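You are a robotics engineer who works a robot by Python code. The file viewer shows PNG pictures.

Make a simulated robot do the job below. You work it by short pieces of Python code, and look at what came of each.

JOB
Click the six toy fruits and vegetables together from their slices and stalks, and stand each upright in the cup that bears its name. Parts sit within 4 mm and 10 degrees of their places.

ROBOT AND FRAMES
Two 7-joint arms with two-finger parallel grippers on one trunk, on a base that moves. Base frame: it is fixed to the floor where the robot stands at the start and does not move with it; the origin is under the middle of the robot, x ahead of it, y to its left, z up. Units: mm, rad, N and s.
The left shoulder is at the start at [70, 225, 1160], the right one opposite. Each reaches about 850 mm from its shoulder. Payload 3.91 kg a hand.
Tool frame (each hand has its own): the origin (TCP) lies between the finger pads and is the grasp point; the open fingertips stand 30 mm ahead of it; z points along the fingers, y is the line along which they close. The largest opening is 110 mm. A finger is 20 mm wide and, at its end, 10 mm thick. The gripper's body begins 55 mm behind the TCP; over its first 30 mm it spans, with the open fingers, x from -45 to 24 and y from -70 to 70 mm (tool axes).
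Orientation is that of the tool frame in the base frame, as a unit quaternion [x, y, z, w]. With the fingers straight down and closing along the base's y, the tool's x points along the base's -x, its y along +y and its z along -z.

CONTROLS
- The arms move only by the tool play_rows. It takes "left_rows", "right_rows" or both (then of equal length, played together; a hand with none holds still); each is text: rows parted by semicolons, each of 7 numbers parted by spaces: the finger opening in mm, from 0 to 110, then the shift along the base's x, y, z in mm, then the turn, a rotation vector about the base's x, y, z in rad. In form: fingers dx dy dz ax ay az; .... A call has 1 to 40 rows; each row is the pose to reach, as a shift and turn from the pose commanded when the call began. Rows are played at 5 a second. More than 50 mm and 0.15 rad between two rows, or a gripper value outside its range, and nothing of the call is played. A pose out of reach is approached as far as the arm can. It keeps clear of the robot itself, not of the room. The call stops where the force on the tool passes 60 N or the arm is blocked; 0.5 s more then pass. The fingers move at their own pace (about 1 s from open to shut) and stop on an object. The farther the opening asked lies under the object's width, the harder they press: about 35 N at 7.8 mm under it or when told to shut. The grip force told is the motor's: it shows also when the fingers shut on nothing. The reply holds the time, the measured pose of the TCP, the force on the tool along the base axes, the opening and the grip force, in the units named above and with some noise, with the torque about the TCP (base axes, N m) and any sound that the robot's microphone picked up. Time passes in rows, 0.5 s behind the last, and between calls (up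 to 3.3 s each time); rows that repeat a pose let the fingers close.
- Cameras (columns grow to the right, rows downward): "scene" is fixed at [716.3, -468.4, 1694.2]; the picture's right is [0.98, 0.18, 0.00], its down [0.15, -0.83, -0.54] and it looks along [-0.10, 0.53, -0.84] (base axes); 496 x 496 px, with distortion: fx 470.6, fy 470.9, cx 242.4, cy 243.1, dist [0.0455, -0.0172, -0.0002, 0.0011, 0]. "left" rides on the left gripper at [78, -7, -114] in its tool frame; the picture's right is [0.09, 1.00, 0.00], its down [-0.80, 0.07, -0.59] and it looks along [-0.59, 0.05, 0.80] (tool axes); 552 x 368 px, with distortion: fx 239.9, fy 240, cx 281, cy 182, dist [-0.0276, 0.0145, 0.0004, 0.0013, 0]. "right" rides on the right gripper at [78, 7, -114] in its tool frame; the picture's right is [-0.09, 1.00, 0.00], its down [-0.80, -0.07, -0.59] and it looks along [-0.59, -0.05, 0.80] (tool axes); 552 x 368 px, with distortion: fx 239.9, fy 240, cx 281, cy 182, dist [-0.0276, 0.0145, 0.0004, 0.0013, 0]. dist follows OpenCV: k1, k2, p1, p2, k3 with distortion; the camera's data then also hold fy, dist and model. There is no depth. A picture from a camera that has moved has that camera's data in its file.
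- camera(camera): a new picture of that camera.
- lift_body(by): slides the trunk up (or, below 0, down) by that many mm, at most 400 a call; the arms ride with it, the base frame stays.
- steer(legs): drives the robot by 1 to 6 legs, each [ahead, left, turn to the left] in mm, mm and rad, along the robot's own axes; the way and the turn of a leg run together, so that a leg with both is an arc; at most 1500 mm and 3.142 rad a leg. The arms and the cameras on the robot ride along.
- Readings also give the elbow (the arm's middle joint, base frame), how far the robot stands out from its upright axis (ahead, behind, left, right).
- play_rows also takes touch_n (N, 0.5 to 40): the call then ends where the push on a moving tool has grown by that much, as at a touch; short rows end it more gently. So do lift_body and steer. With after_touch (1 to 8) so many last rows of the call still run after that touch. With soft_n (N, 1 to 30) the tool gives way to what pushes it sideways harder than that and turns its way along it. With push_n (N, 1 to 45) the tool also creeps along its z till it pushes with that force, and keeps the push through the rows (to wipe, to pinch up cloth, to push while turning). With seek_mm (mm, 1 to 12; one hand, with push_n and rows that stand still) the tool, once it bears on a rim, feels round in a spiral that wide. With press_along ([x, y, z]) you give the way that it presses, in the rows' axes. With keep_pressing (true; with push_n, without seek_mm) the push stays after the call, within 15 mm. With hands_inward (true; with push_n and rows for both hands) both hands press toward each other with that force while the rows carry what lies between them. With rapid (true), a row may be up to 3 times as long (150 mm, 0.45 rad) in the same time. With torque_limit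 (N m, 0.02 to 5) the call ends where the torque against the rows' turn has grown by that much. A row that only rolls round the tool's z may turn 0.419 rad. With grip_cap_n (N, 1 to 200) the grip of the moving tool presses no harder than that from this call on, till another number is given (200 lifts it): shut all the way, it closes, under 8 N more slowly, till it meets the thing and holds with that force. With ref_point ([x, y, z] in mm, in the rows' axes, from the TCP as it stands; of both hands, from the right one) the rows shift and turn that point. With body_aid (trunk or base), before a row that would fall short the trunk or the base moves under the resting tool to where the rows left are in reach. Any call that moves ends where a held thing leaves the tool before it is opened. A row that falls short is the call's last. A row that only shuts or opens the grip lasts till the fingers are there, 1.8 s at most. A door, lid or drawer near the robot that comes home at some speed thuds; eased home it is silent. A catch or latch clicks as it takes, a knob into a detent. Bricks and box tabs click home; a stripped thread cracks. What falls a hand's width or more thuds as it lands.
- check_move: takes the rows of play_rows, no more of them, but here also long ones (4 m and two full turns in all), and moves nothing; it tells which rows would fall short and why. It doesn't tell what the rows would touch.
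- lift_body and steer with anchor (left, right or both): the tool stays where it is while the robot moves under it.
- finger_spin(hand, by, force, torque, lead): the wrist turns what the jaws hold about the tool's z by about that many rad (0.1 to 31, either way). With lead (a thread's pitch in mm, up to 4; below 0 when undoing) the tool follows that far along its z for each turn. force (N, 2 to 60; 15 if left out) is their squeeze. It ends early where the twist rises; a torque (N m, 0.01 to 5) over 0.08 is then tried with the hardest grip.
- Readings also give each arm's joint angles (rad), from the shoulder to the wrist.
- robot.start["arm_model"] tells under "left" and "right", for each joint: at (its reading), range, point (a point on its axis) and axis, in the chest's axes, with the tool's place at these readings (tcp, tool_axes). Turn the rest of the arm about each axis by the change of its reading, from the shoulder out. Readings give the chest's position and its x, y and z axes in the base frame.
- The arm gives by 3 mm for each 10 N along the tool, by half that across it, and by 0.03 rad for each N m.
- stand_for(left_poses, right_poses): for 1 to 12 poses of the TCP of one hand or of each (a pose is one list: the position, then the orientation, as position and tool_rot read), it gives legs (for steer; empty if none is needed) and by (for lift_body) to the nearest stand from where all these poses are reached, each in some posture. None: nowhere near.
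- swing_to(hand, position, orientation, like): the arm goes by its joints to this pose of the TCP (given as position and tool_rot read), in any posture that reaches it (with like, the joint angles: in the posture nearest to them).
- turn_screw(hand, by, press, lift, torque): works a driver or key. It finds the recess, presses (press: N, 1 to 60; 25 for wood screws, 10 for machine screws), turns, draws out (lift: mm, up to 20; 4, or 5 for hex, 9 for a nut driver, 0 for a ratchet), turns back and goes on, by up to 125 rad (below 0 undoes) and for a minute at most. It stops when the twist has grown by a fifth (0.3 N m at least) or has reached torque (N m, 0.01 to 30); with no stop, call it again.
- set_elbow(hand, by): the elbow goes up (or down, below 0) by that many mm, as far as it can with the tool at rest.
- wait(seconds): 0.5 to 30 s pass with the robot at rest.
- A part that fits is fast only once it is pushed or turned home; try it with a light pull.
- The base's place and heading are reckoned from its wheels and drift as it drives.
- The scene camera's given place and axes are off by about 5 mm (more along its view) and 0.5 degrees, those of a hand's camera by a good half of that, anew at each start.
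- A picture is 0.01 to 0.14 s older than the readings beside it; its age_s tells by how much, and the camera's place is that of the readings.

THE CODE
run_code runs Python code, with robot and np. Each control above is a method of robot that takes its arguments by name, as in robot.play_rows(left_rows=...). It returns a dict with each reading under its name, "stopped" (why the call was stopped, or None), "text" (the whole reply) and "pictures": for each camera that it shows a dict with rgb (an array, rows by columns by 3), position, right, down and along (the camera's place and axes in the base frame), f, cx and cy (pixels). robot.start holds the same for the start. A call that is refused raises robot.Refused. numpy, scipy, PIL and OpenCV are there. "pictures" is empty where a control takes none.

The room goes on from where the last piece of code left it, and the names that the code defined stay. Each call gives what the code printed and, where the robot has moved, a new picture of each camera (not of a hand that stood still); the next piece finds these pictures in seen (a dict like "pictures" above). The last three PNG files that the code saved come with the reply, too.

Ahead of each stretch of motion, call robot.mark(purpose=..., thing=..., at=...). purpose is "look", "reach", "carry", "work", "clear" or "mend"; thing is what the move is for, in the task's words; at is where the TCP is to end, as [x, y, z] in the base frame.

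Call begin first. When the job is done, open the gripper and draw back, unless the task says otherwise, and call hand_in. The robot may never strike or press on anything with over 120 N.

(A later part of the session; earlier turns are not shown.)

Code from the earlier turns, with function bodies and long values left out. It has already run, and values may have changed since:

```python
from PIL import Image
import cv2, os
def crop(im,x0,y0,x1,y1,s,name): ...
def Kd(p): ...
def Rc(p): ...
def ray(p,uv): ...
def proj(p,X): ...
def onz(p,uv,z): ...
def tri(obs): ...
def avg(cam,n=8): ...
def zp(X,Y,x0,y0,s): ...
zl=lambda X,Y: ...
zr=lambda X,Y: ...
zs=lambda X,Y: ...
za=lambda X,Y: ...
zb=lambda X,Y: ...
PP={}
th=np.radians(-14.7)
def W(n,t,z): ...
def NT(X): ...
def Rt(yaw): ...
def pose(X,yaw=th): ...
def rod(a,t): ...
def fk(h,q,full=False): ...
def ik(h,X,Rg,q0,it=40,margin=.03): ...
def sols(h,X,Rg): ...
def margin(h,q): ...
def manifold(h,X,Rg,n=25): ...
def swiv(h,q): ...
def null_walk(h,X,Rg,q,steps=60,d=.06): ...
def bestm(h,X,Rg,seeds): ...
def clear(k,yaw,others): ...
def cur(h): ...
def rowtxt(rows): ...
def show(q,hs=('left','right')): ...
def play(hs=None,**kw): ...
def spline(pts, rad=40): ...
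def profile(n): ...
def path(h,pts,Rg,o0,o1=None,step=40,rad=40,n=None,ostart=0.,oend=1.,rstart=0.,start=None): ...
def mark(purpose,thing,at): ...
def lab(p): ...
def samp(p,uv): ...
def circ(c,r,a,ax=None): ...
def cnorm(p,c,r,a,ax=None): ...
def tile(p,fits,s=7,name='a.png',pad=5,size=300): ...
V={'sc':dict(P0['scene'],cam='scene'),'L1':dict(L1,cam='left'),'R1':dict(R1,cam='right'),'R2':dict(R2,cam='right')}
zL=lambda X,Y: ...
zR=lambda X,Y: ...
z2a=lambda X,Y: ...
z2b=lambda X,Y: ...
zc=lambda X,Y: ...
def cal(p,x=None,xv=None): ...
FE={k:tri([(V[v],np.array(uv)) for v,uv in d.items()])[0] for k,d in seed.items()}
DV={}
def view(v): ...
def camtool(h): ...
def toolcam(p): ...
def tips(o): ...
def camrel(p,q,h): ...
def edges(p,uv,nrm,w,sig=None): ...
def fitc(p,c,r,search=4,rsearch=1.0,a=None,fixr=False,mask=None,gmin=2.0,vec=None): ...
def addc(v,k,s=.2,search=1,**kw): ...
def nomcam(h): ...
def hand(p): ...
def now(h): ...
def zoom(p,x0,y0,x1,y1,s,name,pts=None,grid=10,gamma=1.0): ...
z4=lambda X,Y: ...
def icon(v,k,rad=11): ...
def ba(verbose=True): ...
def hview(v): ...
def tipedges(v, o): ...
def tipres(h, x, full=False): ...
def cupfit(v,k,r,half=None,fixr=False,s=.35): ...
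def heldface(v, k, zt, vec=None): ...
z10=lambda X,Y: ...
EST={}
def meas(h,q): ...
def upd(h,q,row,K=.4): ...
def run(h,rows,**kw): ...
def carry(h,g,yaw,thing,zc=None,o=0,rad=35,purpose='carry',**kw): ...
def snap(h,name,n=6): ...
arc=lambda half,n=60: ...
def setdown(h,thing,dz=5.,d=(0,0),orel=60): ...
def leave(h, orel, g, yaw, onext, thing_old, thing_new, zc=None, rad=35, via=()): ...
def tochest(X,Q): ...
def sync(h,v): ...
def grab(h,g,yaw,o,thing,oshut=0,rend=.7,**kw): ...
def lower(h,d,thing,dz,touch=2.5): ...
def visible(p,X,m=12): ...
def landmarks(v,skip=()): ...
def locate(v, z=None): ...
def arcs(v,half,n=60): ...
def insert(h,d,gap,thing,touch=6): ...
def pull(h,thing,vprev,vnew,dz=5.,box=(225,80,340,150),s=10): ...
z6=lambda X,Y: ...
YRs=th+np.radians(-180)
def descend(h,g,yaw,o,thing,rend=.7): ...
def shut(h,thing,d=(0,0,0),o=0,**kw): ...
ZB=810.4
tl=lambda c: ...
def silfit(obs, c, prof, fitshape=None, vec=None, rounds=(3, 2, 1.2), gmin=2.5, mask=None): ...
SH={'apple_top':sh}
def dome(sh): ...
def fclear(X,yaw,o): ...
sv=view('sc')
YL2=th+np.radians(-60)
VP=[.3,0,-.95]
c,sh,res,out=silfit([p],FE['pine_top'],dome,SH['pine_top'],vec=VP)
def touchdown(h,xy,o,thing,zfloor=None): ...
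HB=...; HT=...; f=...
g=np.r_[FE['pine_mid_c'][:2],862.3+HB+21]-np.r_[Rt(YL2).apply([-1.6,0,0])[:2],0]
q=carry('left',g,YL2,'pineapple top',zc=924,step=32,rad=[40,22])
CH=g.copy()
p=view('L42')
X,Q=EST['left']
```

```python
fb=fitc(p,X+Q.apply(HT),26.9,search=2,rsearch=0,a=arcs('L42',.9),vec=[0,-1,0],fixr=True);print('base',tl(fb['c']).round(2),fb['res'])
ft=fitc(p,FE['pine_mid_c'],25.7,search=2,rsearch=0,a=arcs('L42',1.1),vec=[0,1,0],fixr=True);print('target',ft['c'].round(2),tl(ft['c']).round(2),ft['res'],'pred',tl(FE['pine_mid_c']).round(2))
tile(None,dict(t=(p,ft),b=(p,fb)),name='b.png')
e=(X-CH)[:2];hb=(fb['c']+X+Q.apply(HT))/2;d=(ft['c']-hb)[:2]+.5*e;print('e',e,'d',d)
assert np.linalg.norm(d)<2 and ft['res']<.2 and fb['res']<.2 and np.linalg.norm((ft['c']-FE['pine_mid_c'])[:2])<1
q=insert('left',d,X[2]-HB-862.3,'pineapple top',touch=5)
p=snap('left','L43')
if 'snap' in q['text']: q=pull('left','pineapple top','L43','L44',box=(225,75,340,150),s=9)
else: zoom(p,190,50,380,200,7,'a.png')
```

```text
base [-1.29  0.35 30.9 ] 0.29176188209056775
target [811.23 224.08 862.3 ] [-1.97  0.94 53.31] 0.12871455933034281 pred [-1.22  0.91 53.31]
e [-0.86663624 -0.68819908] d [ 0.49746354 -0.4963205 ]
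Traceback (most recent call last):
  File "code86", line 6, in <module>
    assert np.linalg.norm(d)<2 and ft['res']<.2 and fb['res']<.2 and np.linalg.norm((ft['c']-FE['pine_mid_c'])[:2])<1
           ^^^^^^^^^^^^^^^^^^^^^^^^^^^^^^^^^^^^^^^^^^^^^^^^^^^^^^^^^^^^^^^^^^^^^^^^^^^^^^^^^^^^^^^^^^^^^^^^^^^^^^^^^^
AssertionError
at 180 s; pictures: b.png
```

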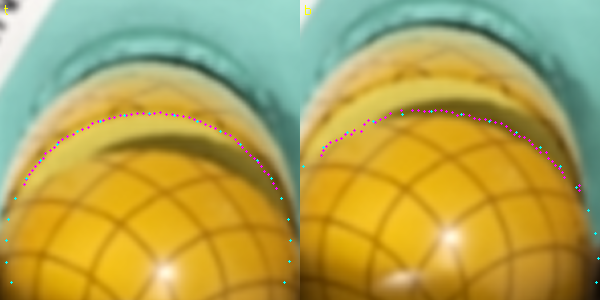

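```python
d=np.array([.55,-.25])
q=insert('left',d,X[2]-HB-862.3,'pineapple top',touch=5)
p=snap('left','L43')
if 'snap' in q['text']: q=pull('left','pineapple top','L43','L44',box=(225,75,340,150),s=9)
else: zoom(p,190,50,380,200,7,'a.png')
```

```text
left t 182.5 pos [811.6, 226.2, 896.1] yaw -59.8 tilt [0.003 0.   ] F [-0.1, -0.2, 0.0] T [-0.01, -0.02, 0.02] open 53.0 grip 8.3 q [1.915, 0.401, -2.073, 1.621, -1.192, 0.29, 1.728]
   stopped: stopped in row 10 (left hand): the force on the tool changed by as much as was asked; the commanded pose now lies on the row's line, as far along as the tool got | chest z 1167.0 | ["left joints allow a turn about the tool's z of: [4.887, -1.396]", 'heard: snap', "stopped in row 10 (left hand): the force on the tool changed by as much as was asked; the commanded pose now lies on the row's line, as far along as the tool got"]
   est [811.  225.8 895.7] innov [1.8 1.  6.5] tilt [0.0017 0.0013]
gap left 2.5 SNAP
left t 183.1 pos [812.5, 227.0, 900.7] yaw -59.8 tilt [0.003 0.   ] F [0.2, 0.6, -0.1] T [-0.01, -0.01, -0.02] open 53.0 grip 7.8 q [1.923, 0.405, -2.068, 1.621, -1.199, 0.298, 1.726]
   stopped: None | chest z 1167.1 | ["left joints allow a turn about the tool's z of: [4.887, -1.396]"]
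   est [811.8 226.2 900.6] innov [ 2.1  1.1 -0.2] tilt [0.0025 0.0011]
at 183 s; pictures: scene, left, a.png
```

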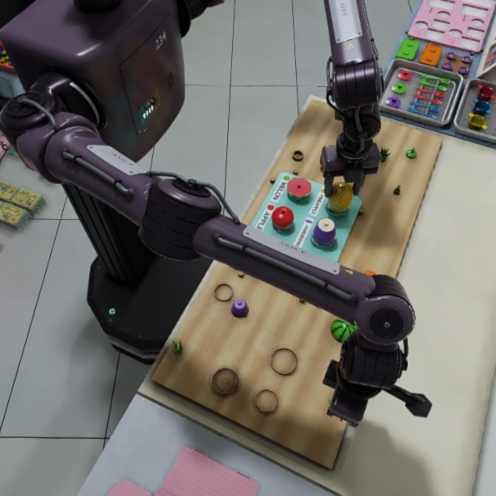

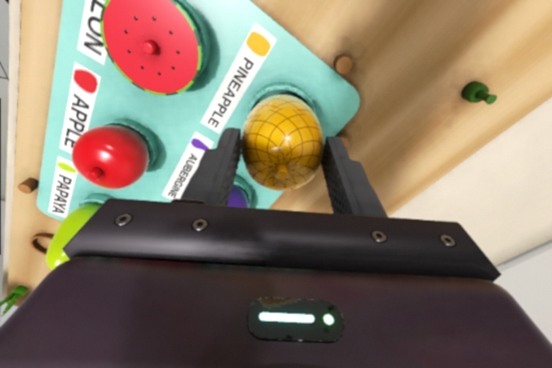

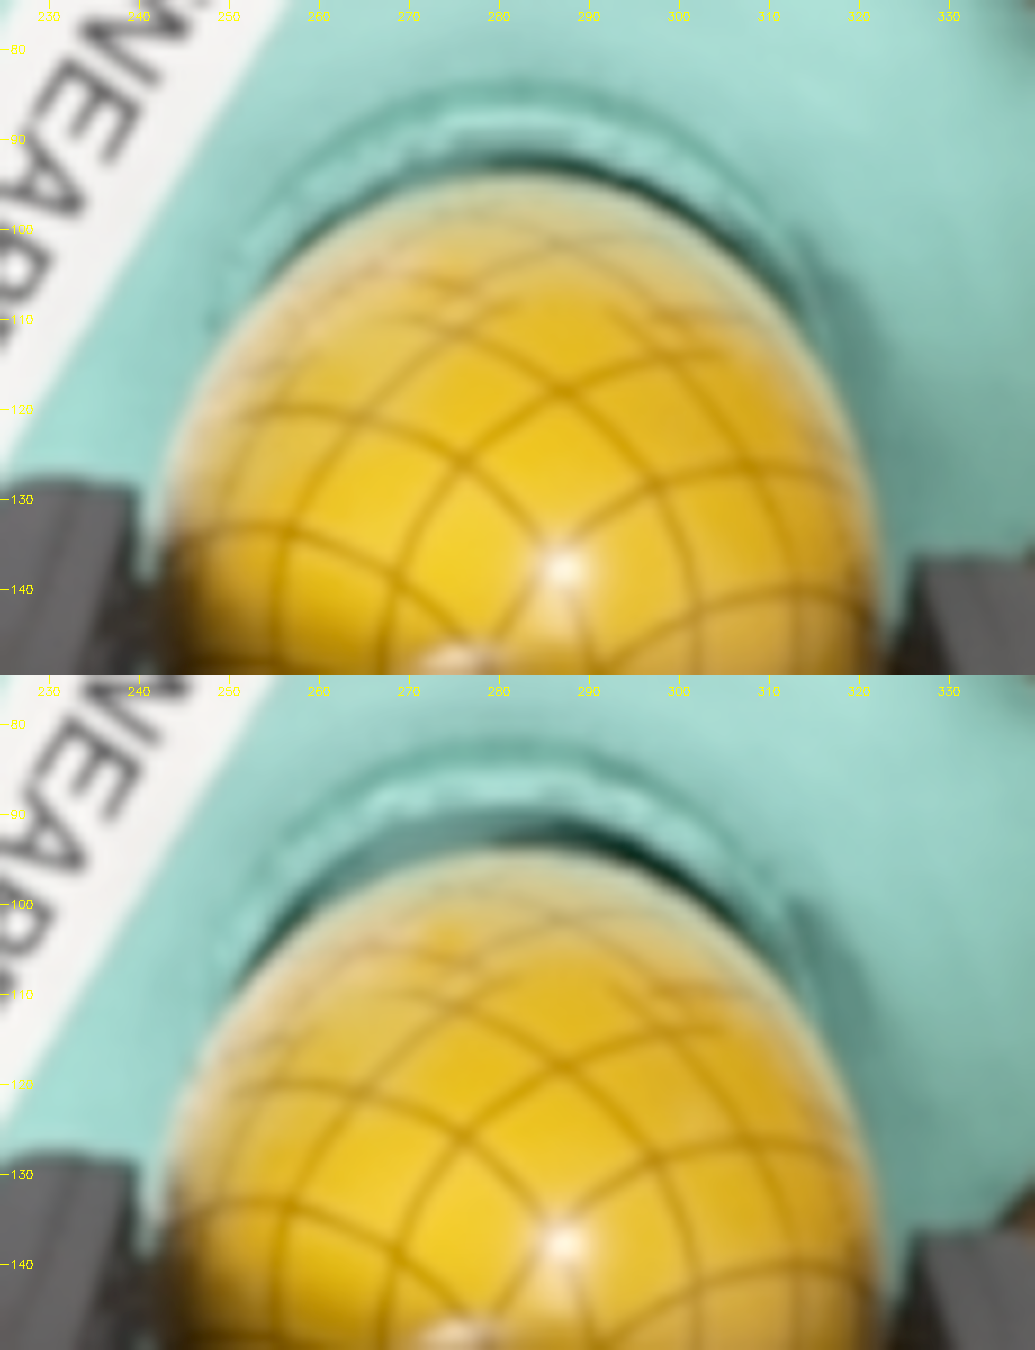

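```python
z5=lambda X,Y:zp(X,Y,150,0,5)
stem,e=tri([(view('L39'),z5(853,150)),(view('L27'),z5(505,935)),(view('L20'),z5(1313,1001))]);print('aub stem top',stem.round(1),e)
FE['aub_stalk']=np.r_[stem[:2],ZB];AUBSTEM=stem
q=setdown('left','pineapple top',5.,EST['left'][1].apply([0,-.4,0])[:2])
FE['pine_c']=np.r_[(EST['left'][0]+EST['left'][1].apply([-1.6,0,0]))[:2],EST['left'][0][2]-HB]
q=leave('left',68,np.r_[stem[:2],895],YL2,42,'pineapple top','aubergine stalk',zc=945,rad=[25,40])
p=snap('left','L45');zoom(p,150,0,450,210,5,'a.png')
upd('right',q,np.zeros(7))
p=snap('right','R27');zoom(p,230,80,330,160,12,'b.png')
```

```text
aub stem top [981.9 426.6 833.3] [array([ 0.1, -0.4]), array([ 0.1, -0.3]), array([-0.3,  0.5])]
left t 183.8 pos [811.2, 226.8, 895.8] yaw -59.8 tilt [0.003 0.   ] F [-0.1, 0.0, 0.5] T [0.01, 0.01, -0.03] open 53.0 grip 7.8 q [1.913, 0.403, -2.07, 1.621, -1.194, 0.288, 1.728]
   stopped: None | chest z 1167.1 | ["left joints allow a turn about the tool's z of: [4.887, -1.396]"]
   est [811.8 226.2 895.5] innov [ 0.9  0.1 -0.1] tilt [0.0028 0.001 ]
left t 184.6 pos [811.3, 226.2, 894.9] yaw -59.8 tilt [0.001 0.002] F [0.3, 0.7, 0.7] T [0.02, 0.03, 0.01] open 67.7 grip 0.0 q [1.913, 0.401, -2.072, 1.62, -1.194, 0.288, 1.728]
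   stopped: None | chest z 1167.1 | ["left joints allow a turn about the tool's z of: [4.887, -1.396]"]
   est [811.5 225.9 895. ] innov [-0.7 -0.7 -1.3] tilt [0.0018 0.0014]
aim [981.9 426.6 895. ]
left t 187.4 pos [982.3, 426.1, 896.3] yaw -60.2 tilt [0.002 0.003] F [-1.0, 0.4, -0.4] T [0.03, 0.01, 0.0] open 43.8 grip 0.1 q [1.873, 0.52, -2.337, 0.981, -1.18, 0.546, 0.998]
   stopped: None | chest z 1168.1 | ["left joints allow a turn about the tool's z of: [4.014, -2.094]"]
   est [982.2 426.1 895.4] innov [ 0.6 -1.2  1.1] tilt [0.0011 0.0006]
   est [ 847.6 -228.9  896.7] innov [ 5.3 -0.9  3. ] tilt [ 0.0007 -0.0009]
at 187 s; pictures: scene, left, a.png, b.png
```

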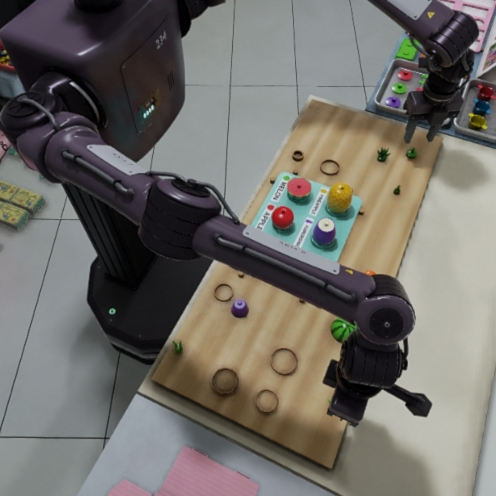

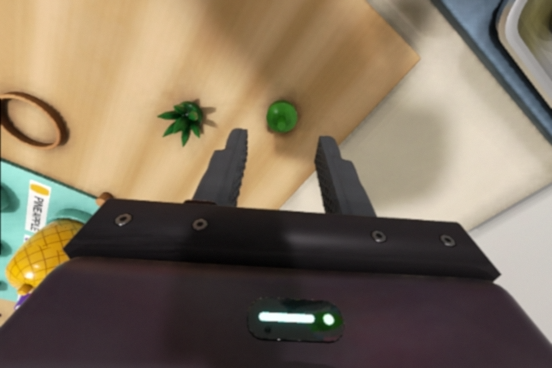

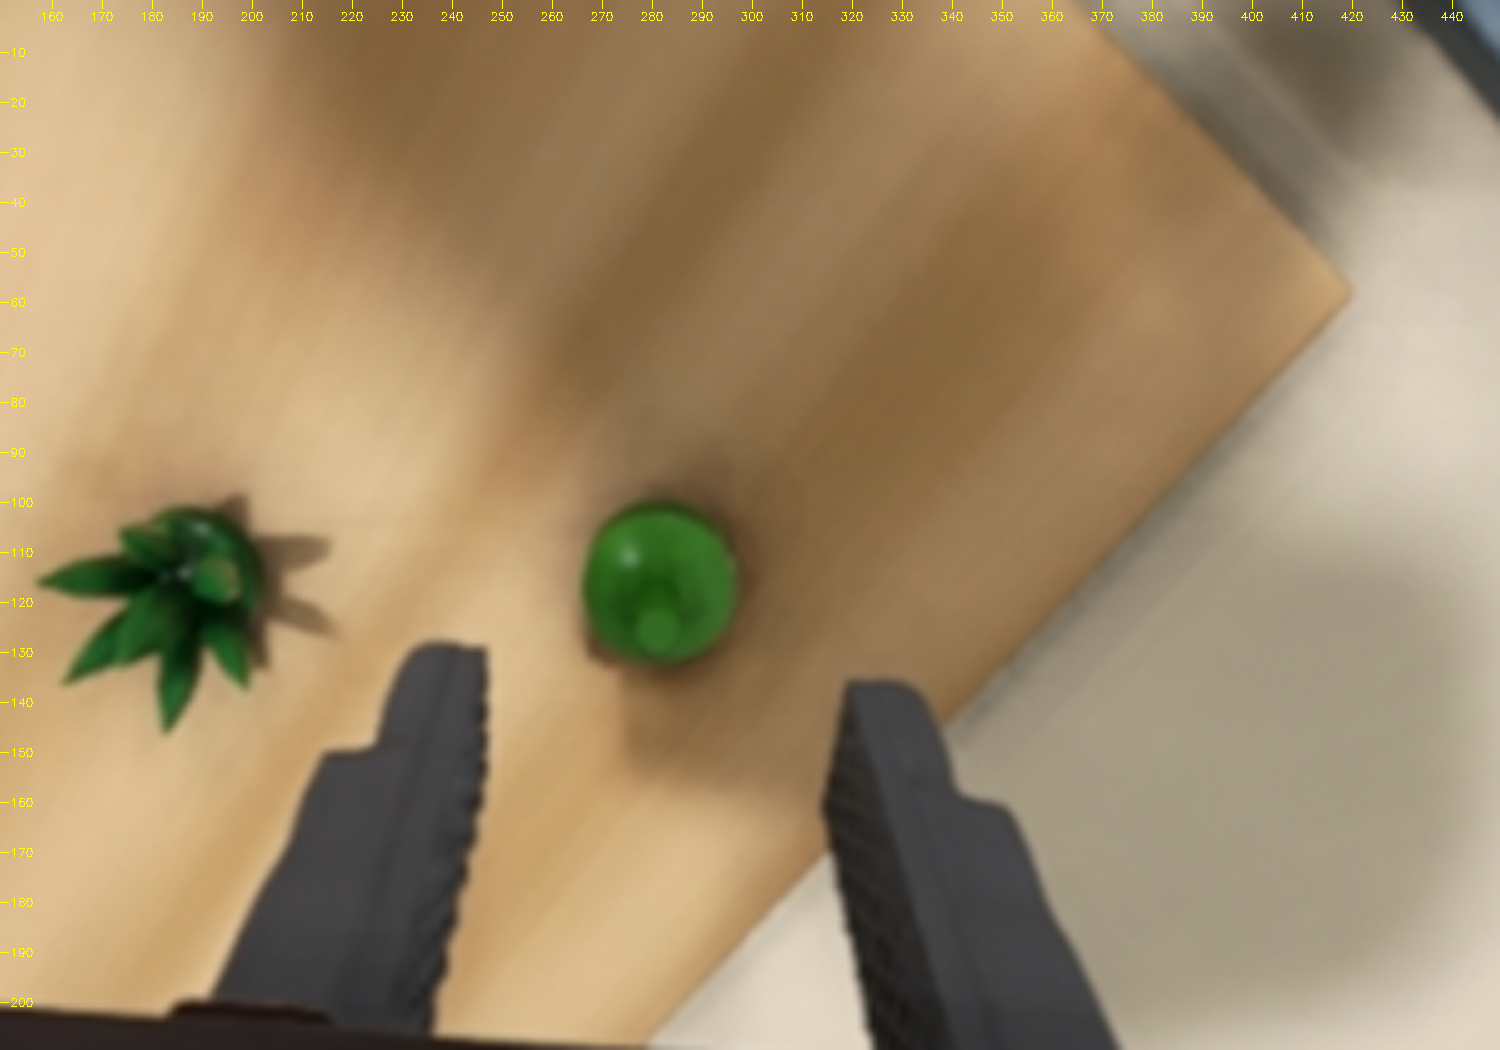

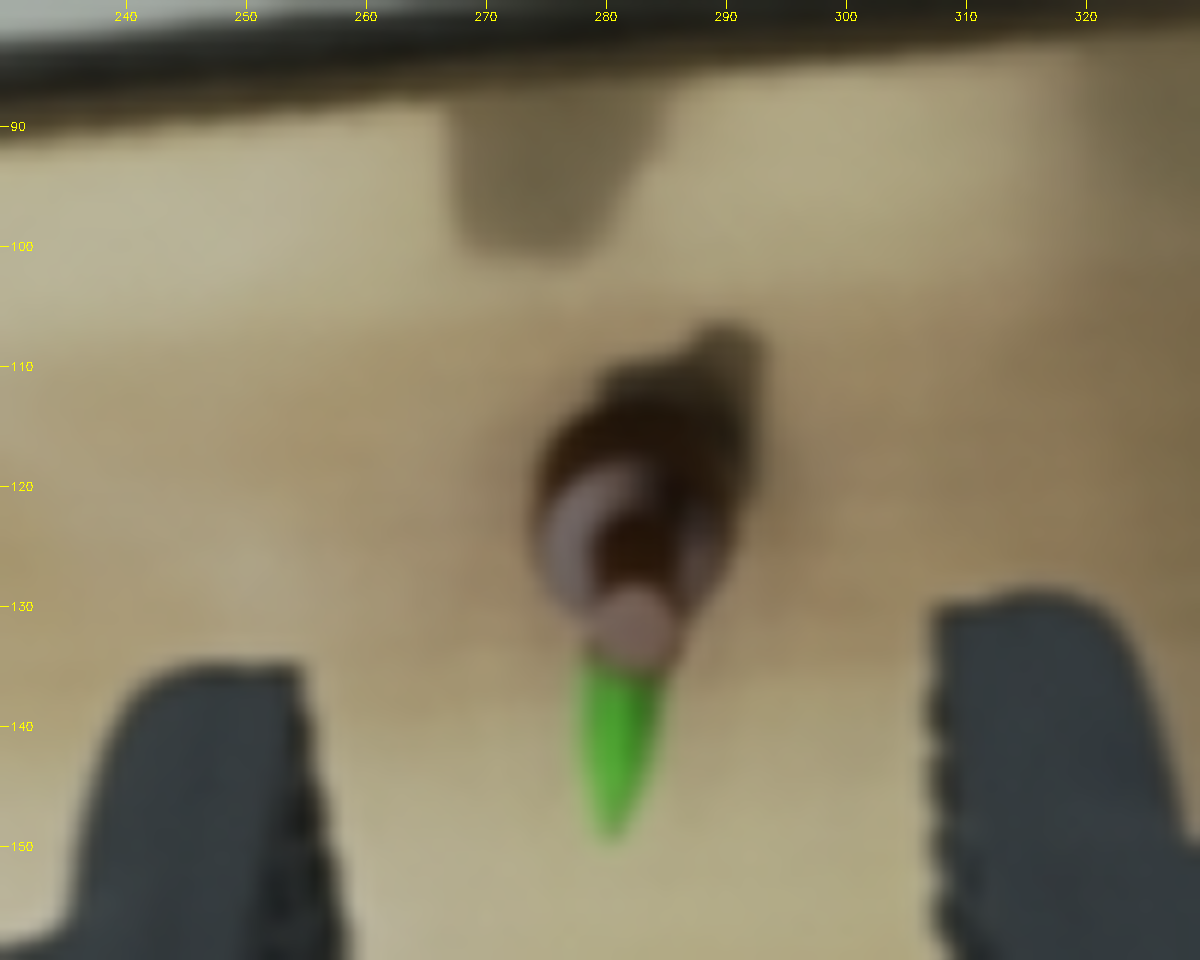

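```python
print(EST['right'][0],EST['left'][0]); print({k:v.round(1) for k,v in FE.items()})
landmarks('R27'); 
p=view('R27'); print(hview('R27')[0], DV.get('R27'))
c=np.array([842.1,-226.8,ZB]); uv=proj(p,c); print(uv)
zoom(p,int(uv[0])-35,int(uv[1])-40,int(uv[0])+35,int(uv[1])+25,12,'a.png',pts=proj(p,circ(c,7.3,np.linspace(0,6.28,24))),gamma=.8)
Image.fromarray(p['rgb']).resize((1104,736)).save('b.png')
```

```text
[ 847.60249152 -228.85814912  896.65486265] [982.16915085 426.13530861 895.43975166]
{'d1': array([624.6,  11.3, 820.9]), 'd2': array([760.3, -24. , 821.5]), 'd3': array([595.9,  67.5, 820.7]), 'd4': array([812.8,  10.1, 821.1]), 'd5': array([651.9, 280.1, 821.9]), 'd6': array([704.2, 314.8, 821.9]), 'd7': array([839.9, 279. , 821.1]), 'd8': array([868.2, 223.2, 821.3]), 'i_melon': array([684.9, 294. , 816.1]), 'i_apple': array([660. , 199.1, 815.4]), 'i_pap': array([634.4, 104.7, 815.4]), 'i_pine': array([777.4, 269.6, 815.8]), 'i_aub': array([751.9, 175.1, 816.2]), 'i_car': array([728.5,  80. , 816. ]), 'pap_bot': array([746.8, -93.7, 836.2]), 'apple_bot': array([ 833.9, -153.3,  833.6]), 'pine_mid': array([ 646.5, -141.3,  834.1]), 'pine_bot': array([885.8, 129.2, 834.2]), 'aub_bot': array([909. , 225.1, 838. ]), 'aub_mid': array([849.9, 325.5, 840.1]), 'melon_bot': array([822.8, 507.8, 838.7]), 'carrot_bot': array([703.3, 370. , 856.7]), 'aub_top': array([636.7, -68.5, 839. ]), 'ring1': array([597.6, -36.1, 814.1]), 'ring5': array([784.7, 348.5, 814.9]), 'ring2': array([ 637.5, -216.8,  811.3]), 'cup_melon': array([718.1, 250.4, 826.1]), 'cup_apple': array([693.3, 155.1, 822.8]), 'cup_pap': array([668.3,  60.1, 824.3]), 'cup_pine': array([810.8, 225.8, 825.1]), 'cup_aub': array([786.4, 131.1, 828.4]), 'cup_carrot': array([761.5,  36.4, 836.7]), 'apple_bot_c':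 array([693.9, 156.2, 839.2]), 'pap_mid': array([ 769.9, -257.5,  833.7]), 'pap_mid_c': array([668.7,  60.1, 865. ]), 'pine_bot_c': array([810.7, 225.4, 837.8]), 'pine_mid_c': array([811. , 224.8, 862.3]), 'apple_stalk': array([ 842.1, -226.8,  810. ]), 'melon_bot_c': array([718.1, 249. , 843.3]), 'carrot_bot_c': array([762.3,  36.5, 861.1]), 'aub_bot_c': array([786.9, 130.6, 842.7]), 'apple_top': array([830.8, 417.1, 810.4]), 'aub_mid_c': array([787.2, 131.2, 872.4]), 'pap_top': array([974.6, 496.8, 810.4]), 'apple_c': array([693. , 155.3, 839. ]), 'pine_top': array([981. , 359.9, 810.4]), 'aub_stalk': array([981.9, 426.6, 810.4]), 'pine_c': array([812.2, 224.6, 864.6])}
[ 847.60249152 -228.85814912  896.65486265] None
[281.45456523 121.5169436 ]
at 187 s; pictures: a.png, b.png
```

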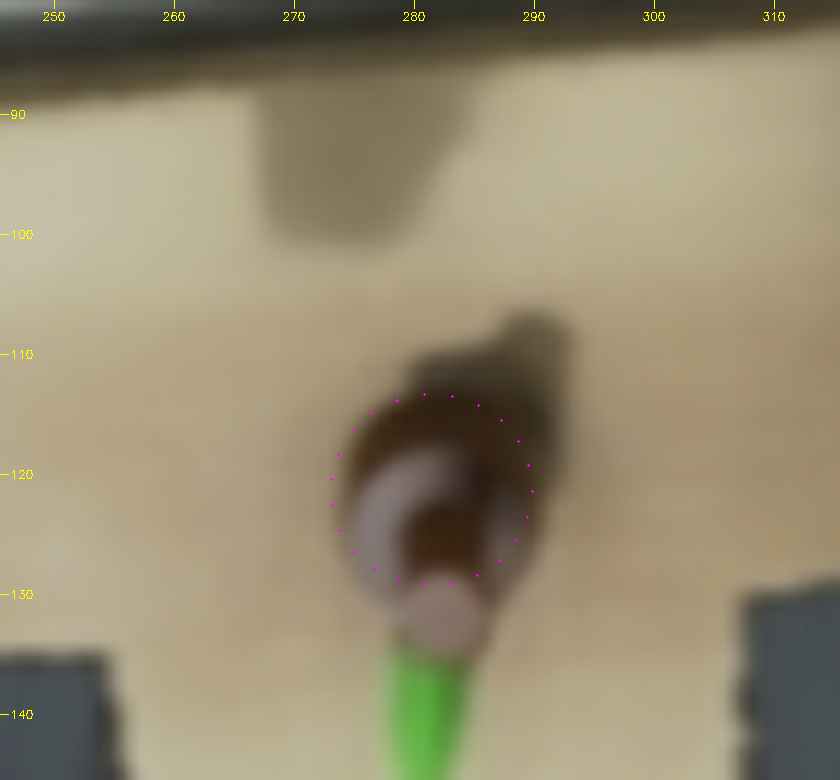

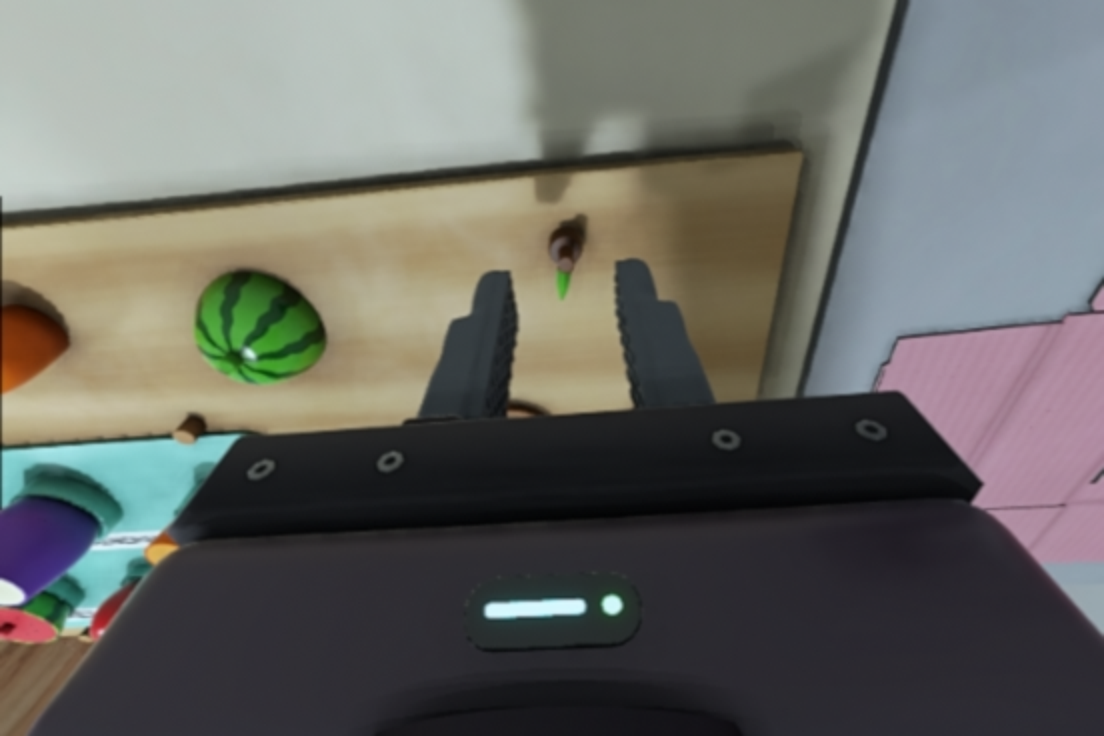

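```python
p=view('R27');X,Q=EST['right']
c=np.array([842.1,-226.8,ZB])
f=fitc(p,c,7.2,search=1,rsearch=0,a=arcs('R27',1.7),fixr=False,vec=[1,0,0]);print(f['c'],f['r'],f['res'],tl(f['c']))
f2=fitc(p,c,7.1,search=1,rsearch=0,a=arcs('R27',1.7),fixr=True,vec=[1,0,0]);print(f2['c'],f2['r'],f2['res'],tl(f2['c']))
t=onz(p,np.array([282.4,131.7]),832.7);print(t,tl(t))
f3=fitc(p,t,2.7,search=1,rsearch=.3);print(f3['c'],f3['r'],tl(f3['c']))
tile(None,{'a':(p,f),'b':(p,f2),'c':(p,f3)},size=400)
```

```text
[ 841.352375   -228.25282239  810.4       ] 8.260722964226442 0.0756551876001206 [-6.28063948  0.92204443 86.24984122]
[ 842.56529607 -227.86791529  810.4       ] 7.1 0.08635108433999232 [-5.203137   0.2450517 86.2503481]
[ 842.49275172 -227.62768036  832.7       ] [-5.31331944e+00  4.63745275e-02  6.39500933e+01]
[ 841.97028663 -227.79240421  832.7       ] 3.260748347710409 [-5.77772275  0.3369485  63.94987402]
at 187 s; pictures: a.png
```

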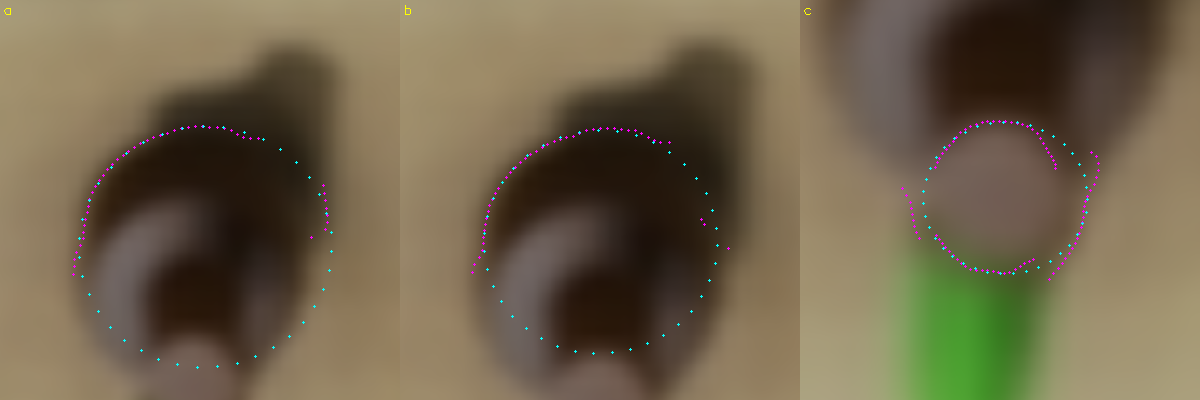

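```python
ims=[]
for nm,c in (('cup',np.array([693,155.3,860.])),('board',np.array([830.8,417.1,830.]))):
    for v in V:
        if v.startswith('sc'): continue
        try:
            p=view(v)
        except Exception as e: continue
        if nm=='cup' and not (v[0]=='L' and int(v[1:])>=36 or v[0]=='R' and int(v[1:])>=24): continue
        if nm=='board' and not (v[0]=='L' and int(v[1:])<36): continue
        uv=proj(p,c);d=(c-p['position'])@p['along']
        if d>50 and 25<uv[0]<525 and 15<uv[1]<200:
            hw=int(34*240/d);M=np.array([[100/hw,0,100-100/hw*uv[0]],[0,100/hw,100-100/hw*uv[1]]]);im=cv2.warpAffine(p['rgb'],M,(200,200),flags=cv2.INTER_CUBIC)
            cv2.putText(im,v+nm,(3,14),0,.45,(255,255,0),1);ims.append(im)
print(len(ims))
while len(ims)%7: ims.append(np.zeros_like(ims[0]))
Image.fromarray(np.vstack([np.hstack(ims[i:i+7]) for i in range(0,len(ims),7)])).save('a.png')
```

```text
11
at 187 s; pictures: a.png
```

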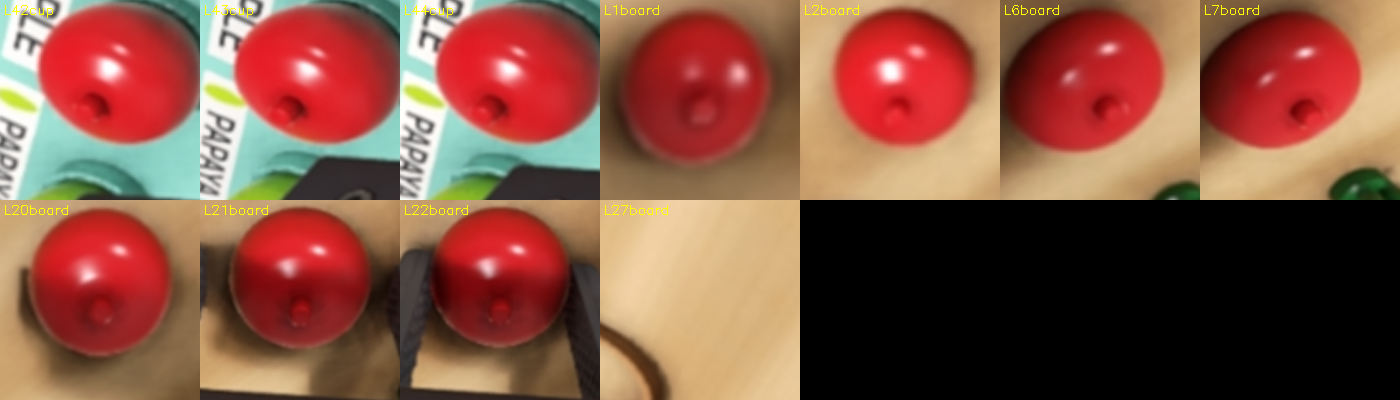

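```python
ims=[];info={}
for v,c in (('L6',[830.8,417.1,836.]),('L7',[830.8,417.1,836.]),('L2',[830.8,417.1,836.]),('L21',[830.8,417.1,836.]),('L42',[693,155.3,865.]),('L43',[693,155.3,865.])):
    p=view(v);c=np.array(c);uv=proj(p,c);x0,y0=int(uv[0])-20,int(uv[1])-20
    im=zoom(p,x0,y0,x0+40,y0+40,12,None,pts=proj(p,c+np.outer([-4,-2,0,2,4,6],[0,0,1])),gamma=1.3);ims.append(np.array(im));print(v,x0,y0,p['position'].round(0),np.degrees(np.arctan2(np.linalg.norm((c-p['position'])[:2]),p['position'][2]-c[2])))
Image.fromarray(np.vstack([np.hstack(ims[:3]),np.hstack(ims[3:])])).save('a.png')
```

```text
L6 408 117 [ 665.  431. 1035.] 39.7754018778963
L7 439 149 [666. 433. 986.] 47.88668253538594
L2 228 152 [ 785.  569. 1063.] 34.85547591687738
L21 262 142 [788. 476. 955.] 31.521031676149768
L42 91 142 [ 783.  294. 1025.] 45.874053591812995
L43 73 156 [ 784.  294. 1005.] 49.80997937511698
at 187 s; pictures: a.png
```

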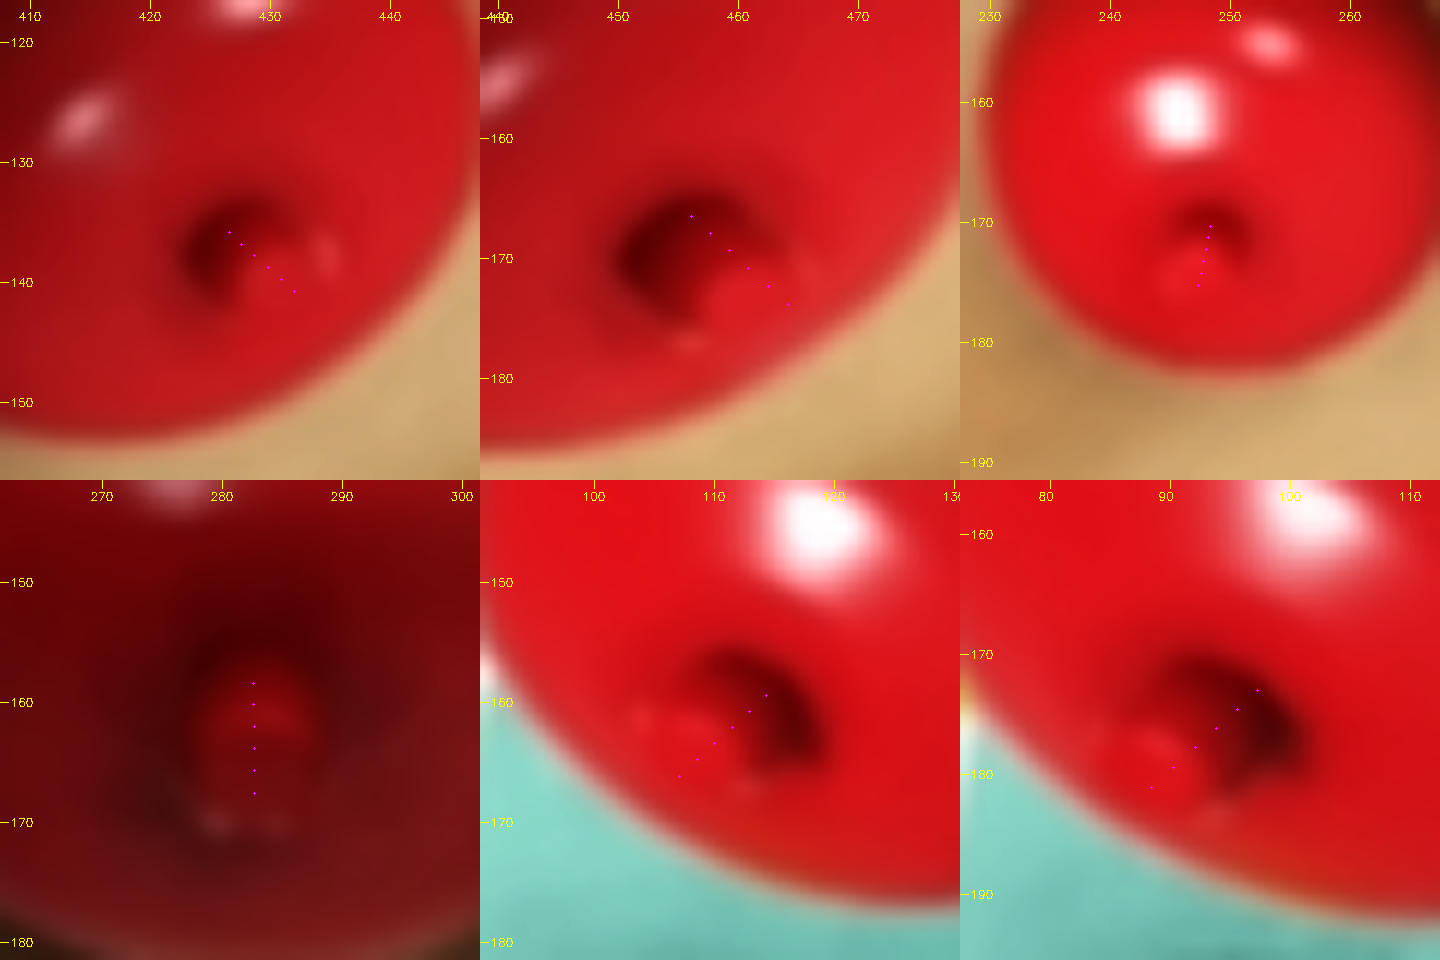

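```python
FE['apple_stalk']=np.array([842.4,-227.7,ZB])
g=np.r_[FE['apple_stalk'][:2],ZB+30.9+3.0]
q=descend('right',g,YRs,32,'apple stalk');print(q['text'][:600])
p=snap('right','R28');X,Q=EST['right']
c=FE['apple_stalk']
f2=fitc(p,c,7.1,search=3,rsearch=0,a=arcs('R28',1.5),fixr=True,vec=[1,0,0]);print(f2['c'],f2['r'],f2['res'],tl(f2['c']))
uv=proj(p,c);zoom(p,235,100,330,180,11,'a.png',pts=proj(p,circ(f2['c'],7.1,np.linspace(0,6.28,24))),gamma=.8)
```

```text
aim [ 842.4 -227.7  844.3]
right t 189.1 pos [843.0, -228.7, 845.6] yaw 180.2 tilt [-0.    -0.002] F [0.5, 0.2, 0.0] T [-0.03, 0.01, 0.01] open 32.3 grip 0.0 q [1.621, 0.314, -2.257, 0.543, -1.22, 0.588, -1.257]
   stopped: None | chest z 1168.1 | ["right joints allow a turn about the tool's z of: [4.363, -1.92]"]
   est [ 842.3 -228.   844.8] innov [-0.3 -0.7  1.2] tilt [ 0.0005 -0.0005]
time: 189.1
left_position: [980.9, 426.7, 897.2]
left_tool_rot: [0.608, 0.794, -0.001, -0.001]
left_contact_force: [0.2, 0.1, 0.4]
left_torque: [-0.02, 0.02, 0.0]
left_opening: 47.1
left_grasp_force: 0.0
left_joint angles: [1.873, 0.518, -2.339, 0.977, -1.183, 0.552, 0.995]
left_elbow: [705.7, 521.9, 1235.0]
right_position: [843.0, -228.7, 845.6]
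right_tool_rot: [0.992, -0.126, 0.0, 0.001]
right_contact_force: [0.5, 0.2, 0.0]
right_torque: [-0.03, 0.01, 0.01]
right_opening: 32.3
right_grasp_force: 0.0
right_joint angles: [1.621, 0.314, -2.257, 0.543, -1.22, 0.588, -1.257]
right_elbow: [559.1, 
[ 843.6251414  -230.21869506  810.4       ] 7.1 0.33294937851863154 [ 1.85006007  1.80199224 34.38062461]
at 189 s; pictures: scene, right, left, a.png
```

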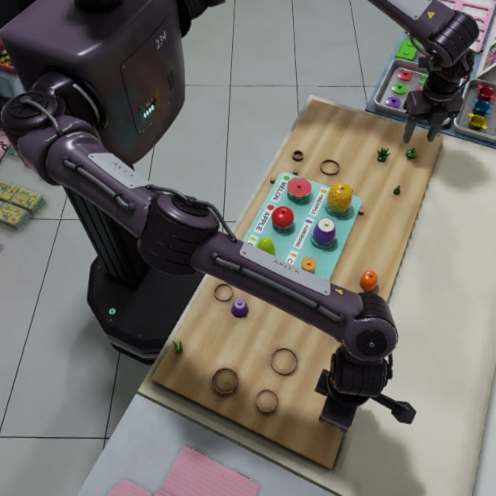

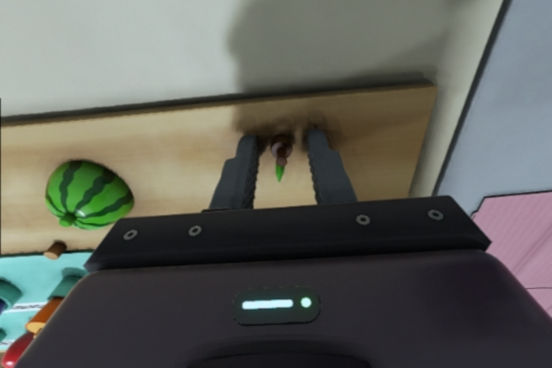

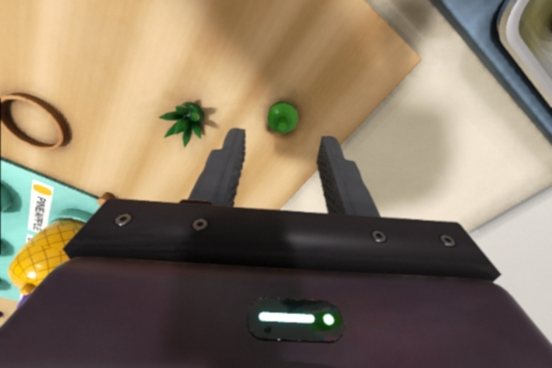

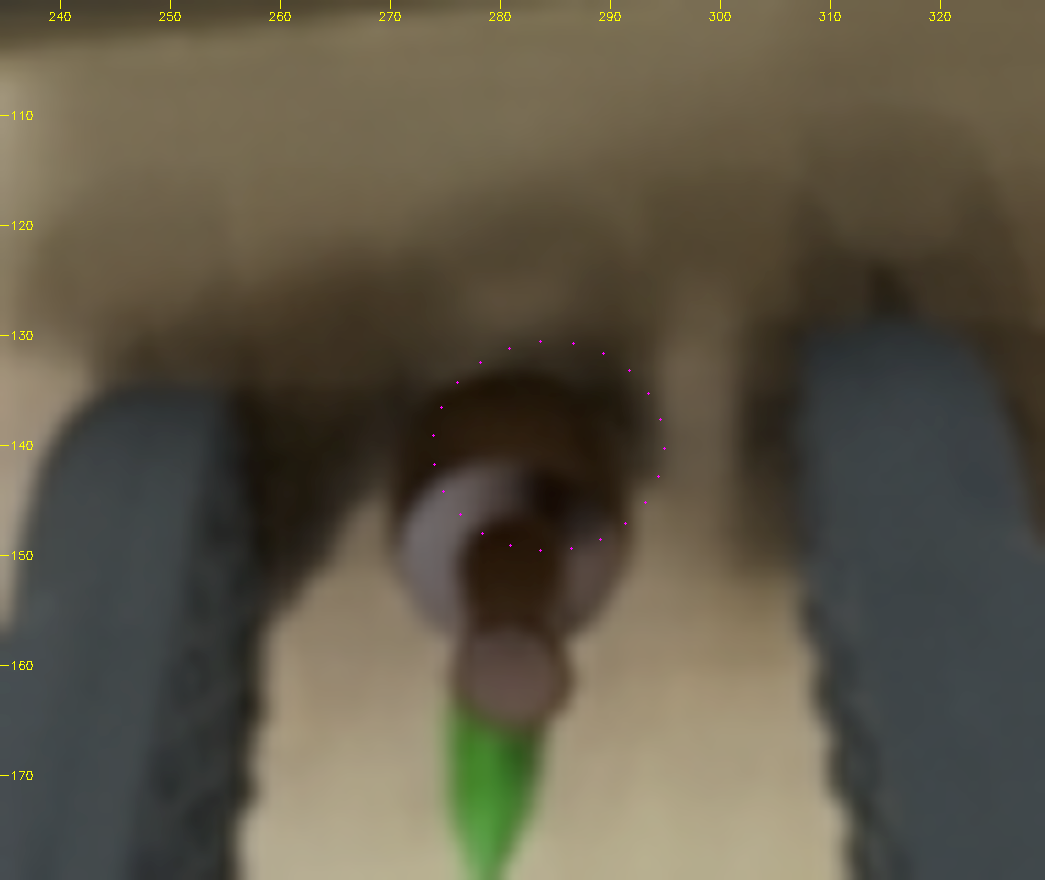

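```python
p=view('R28');X,Q=EST['right']
t=onz(p,np.array([281.1,161.0]),832.7);print(tl(t))
f=fitc(p,onz(p,np.array([281.,142.9]),ZB),7.1,search=0,rsearch=0,a=arcs('R28',1.5),fixr=True,vec=[.7,-.7,0]);print(tl(f['c']),f['res'],f['n'])
print(tri([(view('R27'),np.array([282.4,131.7])),(p,np.array([281.1,161.0]))]))
q=shut('right','apple stalk',grip_cap_n=15)
p=snap('right','R29');X,Q=EST['right']
zoom(p,245,115,320,185,14,'a.png',gamma=.65,grid=5)
```

```text
[-0.58987483 -0.70644705 12.07823831]
[ 0.35470371 -0.8337002  34.37874325] 0.11288485138914282 25
(array([ 844.61149707, -228.23904232,  837.48775413]), [array([-0.1, -0. ]), array([0.2, 0. ])])
right t 191.2 pos [840.3, -227.2, 845.0] yaw 180.0 tilt [0.002 0.002] F [0.2, 1.2, -0.2] T [0.01, 0.02, 0.01] open 14.1 grip 13.3 q [1.621, 0.318, -2.25, 0.546, -1.222, 0.583, -1.257]
   stopped: None | chest z 1168.1 | ["right joints allow a turn about the tool's z of: [4.363, -1.92]"]
   est [ 841.6 -227.9  844.7] innov [-1.6  0.2 -0.3] tilt [0.0012 0.0004]
at 191 s; pictures: scene, right, left, a.png
```

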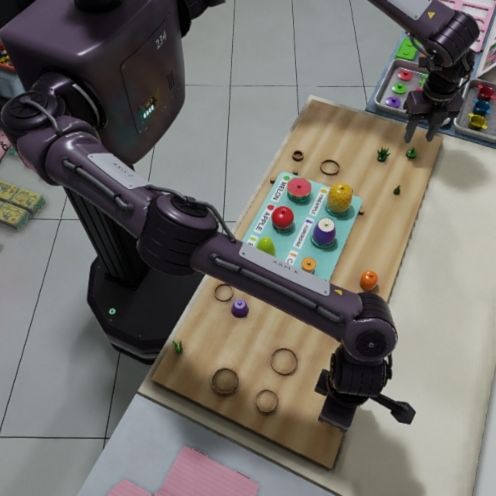

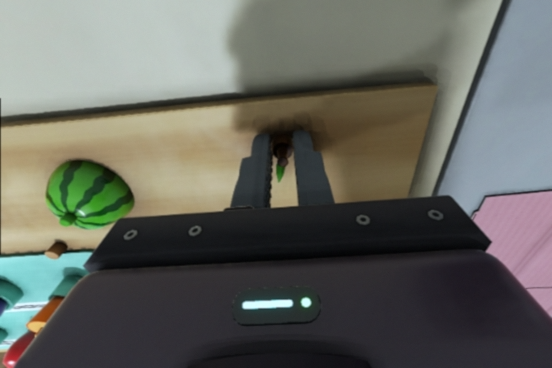

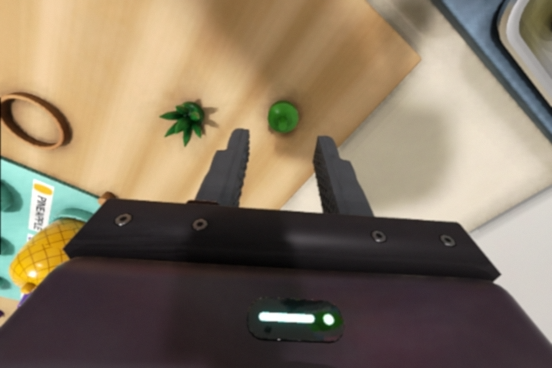

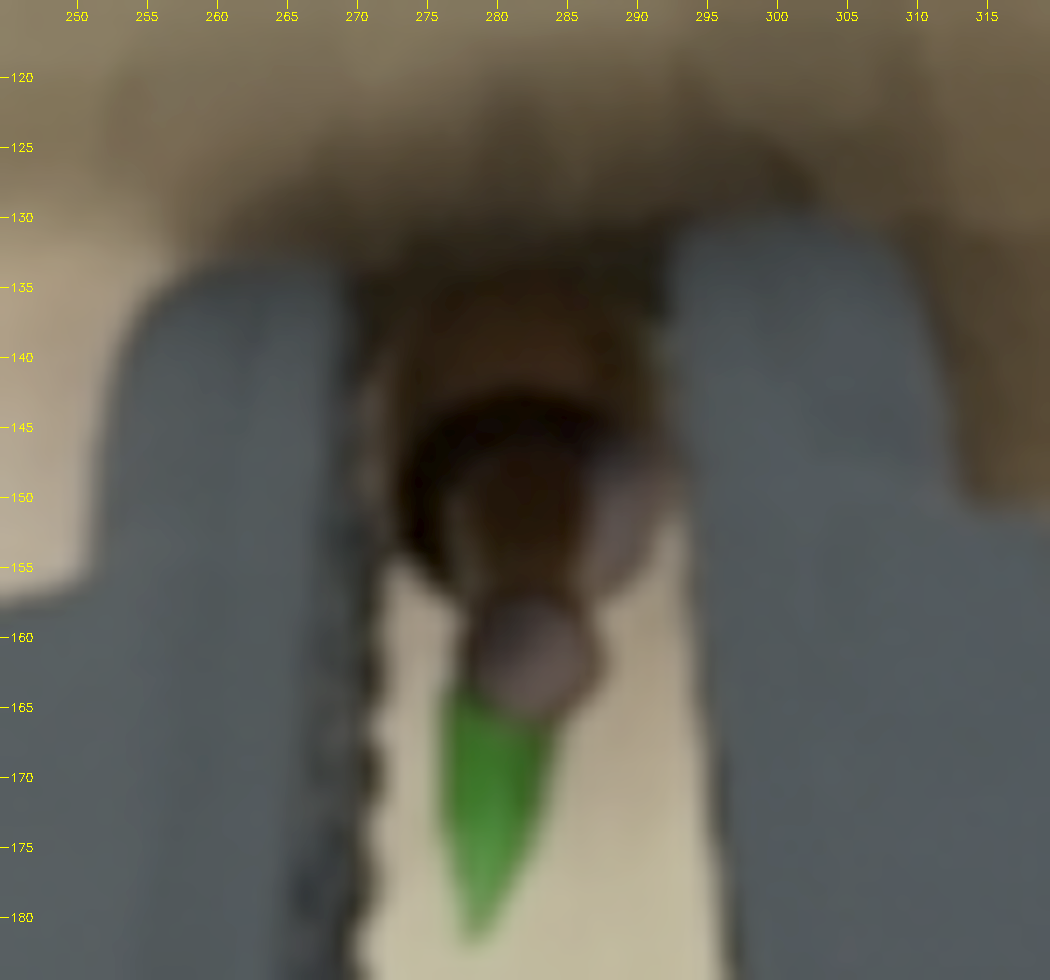

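```python
p=view('R29');X,Q=EST['right']
t=onz(p,np.array([282.5,161.6]),832.7);print(tl(t))
HT=np.array([-0.4,0.0]);HB=34.3
yaw=th+np.radians(-172)
g=np.r_[FE['apple_c'][:2]-Rt(yaw).apply([*HT,0])[:2],863+HB+26]
rows=path('right',[np.r_[X[:2],938],np.r_[g[:2],938],g],Rt(yaw),0,rad=35,start=EST['right'],rstart=.12)
print(robot.check_move(right_rows=rowtxt(rows))['text'][-400:])
```

```text
[-1.02489245  0.10786124 11.96312573]
every row is in reach
at 191 s; pictures: scene
```

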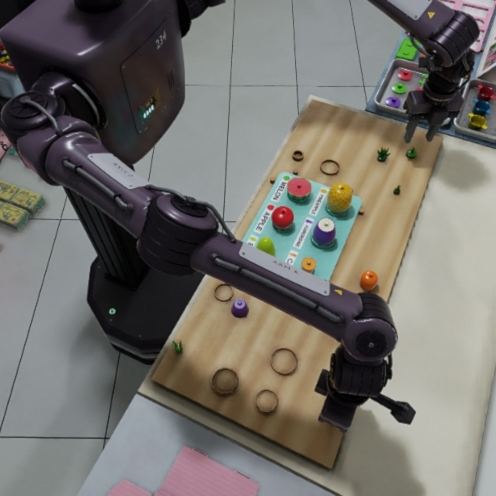

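```python
YA=yaw;CH=g.copy()
q=carry('right',g,YA,'apple stalk',zc=938)
snap('right','R30');fits={};landmarks('R30');locate('R30');print(EST['right'][0]);
p=view('R30');X,Q=hview('R30')
pk=np.r_[FE['apple_c'][:2],870]
zoom(p,230,85,335,185,10,'a.png',pts=np.vstack([proj(p,circ(pk,3.5,np.linspace(0,6.28,12))),proj(p,circ(FE['apple_c'],27,np.linspace(0,6.28,40)))]),gamma=.7,grid=5)
Image.fromarray(p['rgb']).resize((1104,736)).save('b.png')
```

```text
aim [693.4 155.3 923.3]
right t 195.5 pos [693.2, 158.3, 925.0] yaw 188.0 tilt [-0.    -0.002] F [0.0, -0.2, -0.5] T [-0.03, 0.0, 0.01] open 14.1 grip 13.2 q [1.974, 0.187, -1.923, 1.817, -1.21, 0.312, -0.099]
   stopped: None | chest z 1166.4 | ["right joints allow a turn about the tool's z of: [3.142, -3.316]"]
   est [693.5 156.5 923.8] innov [0.1 3.  1.2] tilt [ 0.     -0.0007]
R30 i_melon [685.6 292.5 816.1] [ 1.  -0.9]
R30 i_pine [778.1 268.  815.8] [ 1.3 -1.5]
R30 i_aub [752.4 173.9 816.2] [ 1.2 -1.1]
R30 i_car [728.9  79.4 816. ] [ 0.8 -0.8]
R30 d1 [625.1  11.2 820.9] 6.03 0.05 43
  dropped d1
R30 d6 [704.9 313.5 821.9] 5.82 0.09 90
locate R30 ['i_melon', 'i_pine', 'i_aub', 'i_car', 'd6'] [-0.82  0.88 -0.21 -0.13  0.35 -1.01] res [-0.6 -0.5 -0.3  1.  -0.4  0.3  0.6 -0.3  0.5 -0.4] [693.07 157.37 924.49]
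[693.49477368 156.48776029 923.79240472]
at 195 s; pictures: scene, right, a.png, b.png
```

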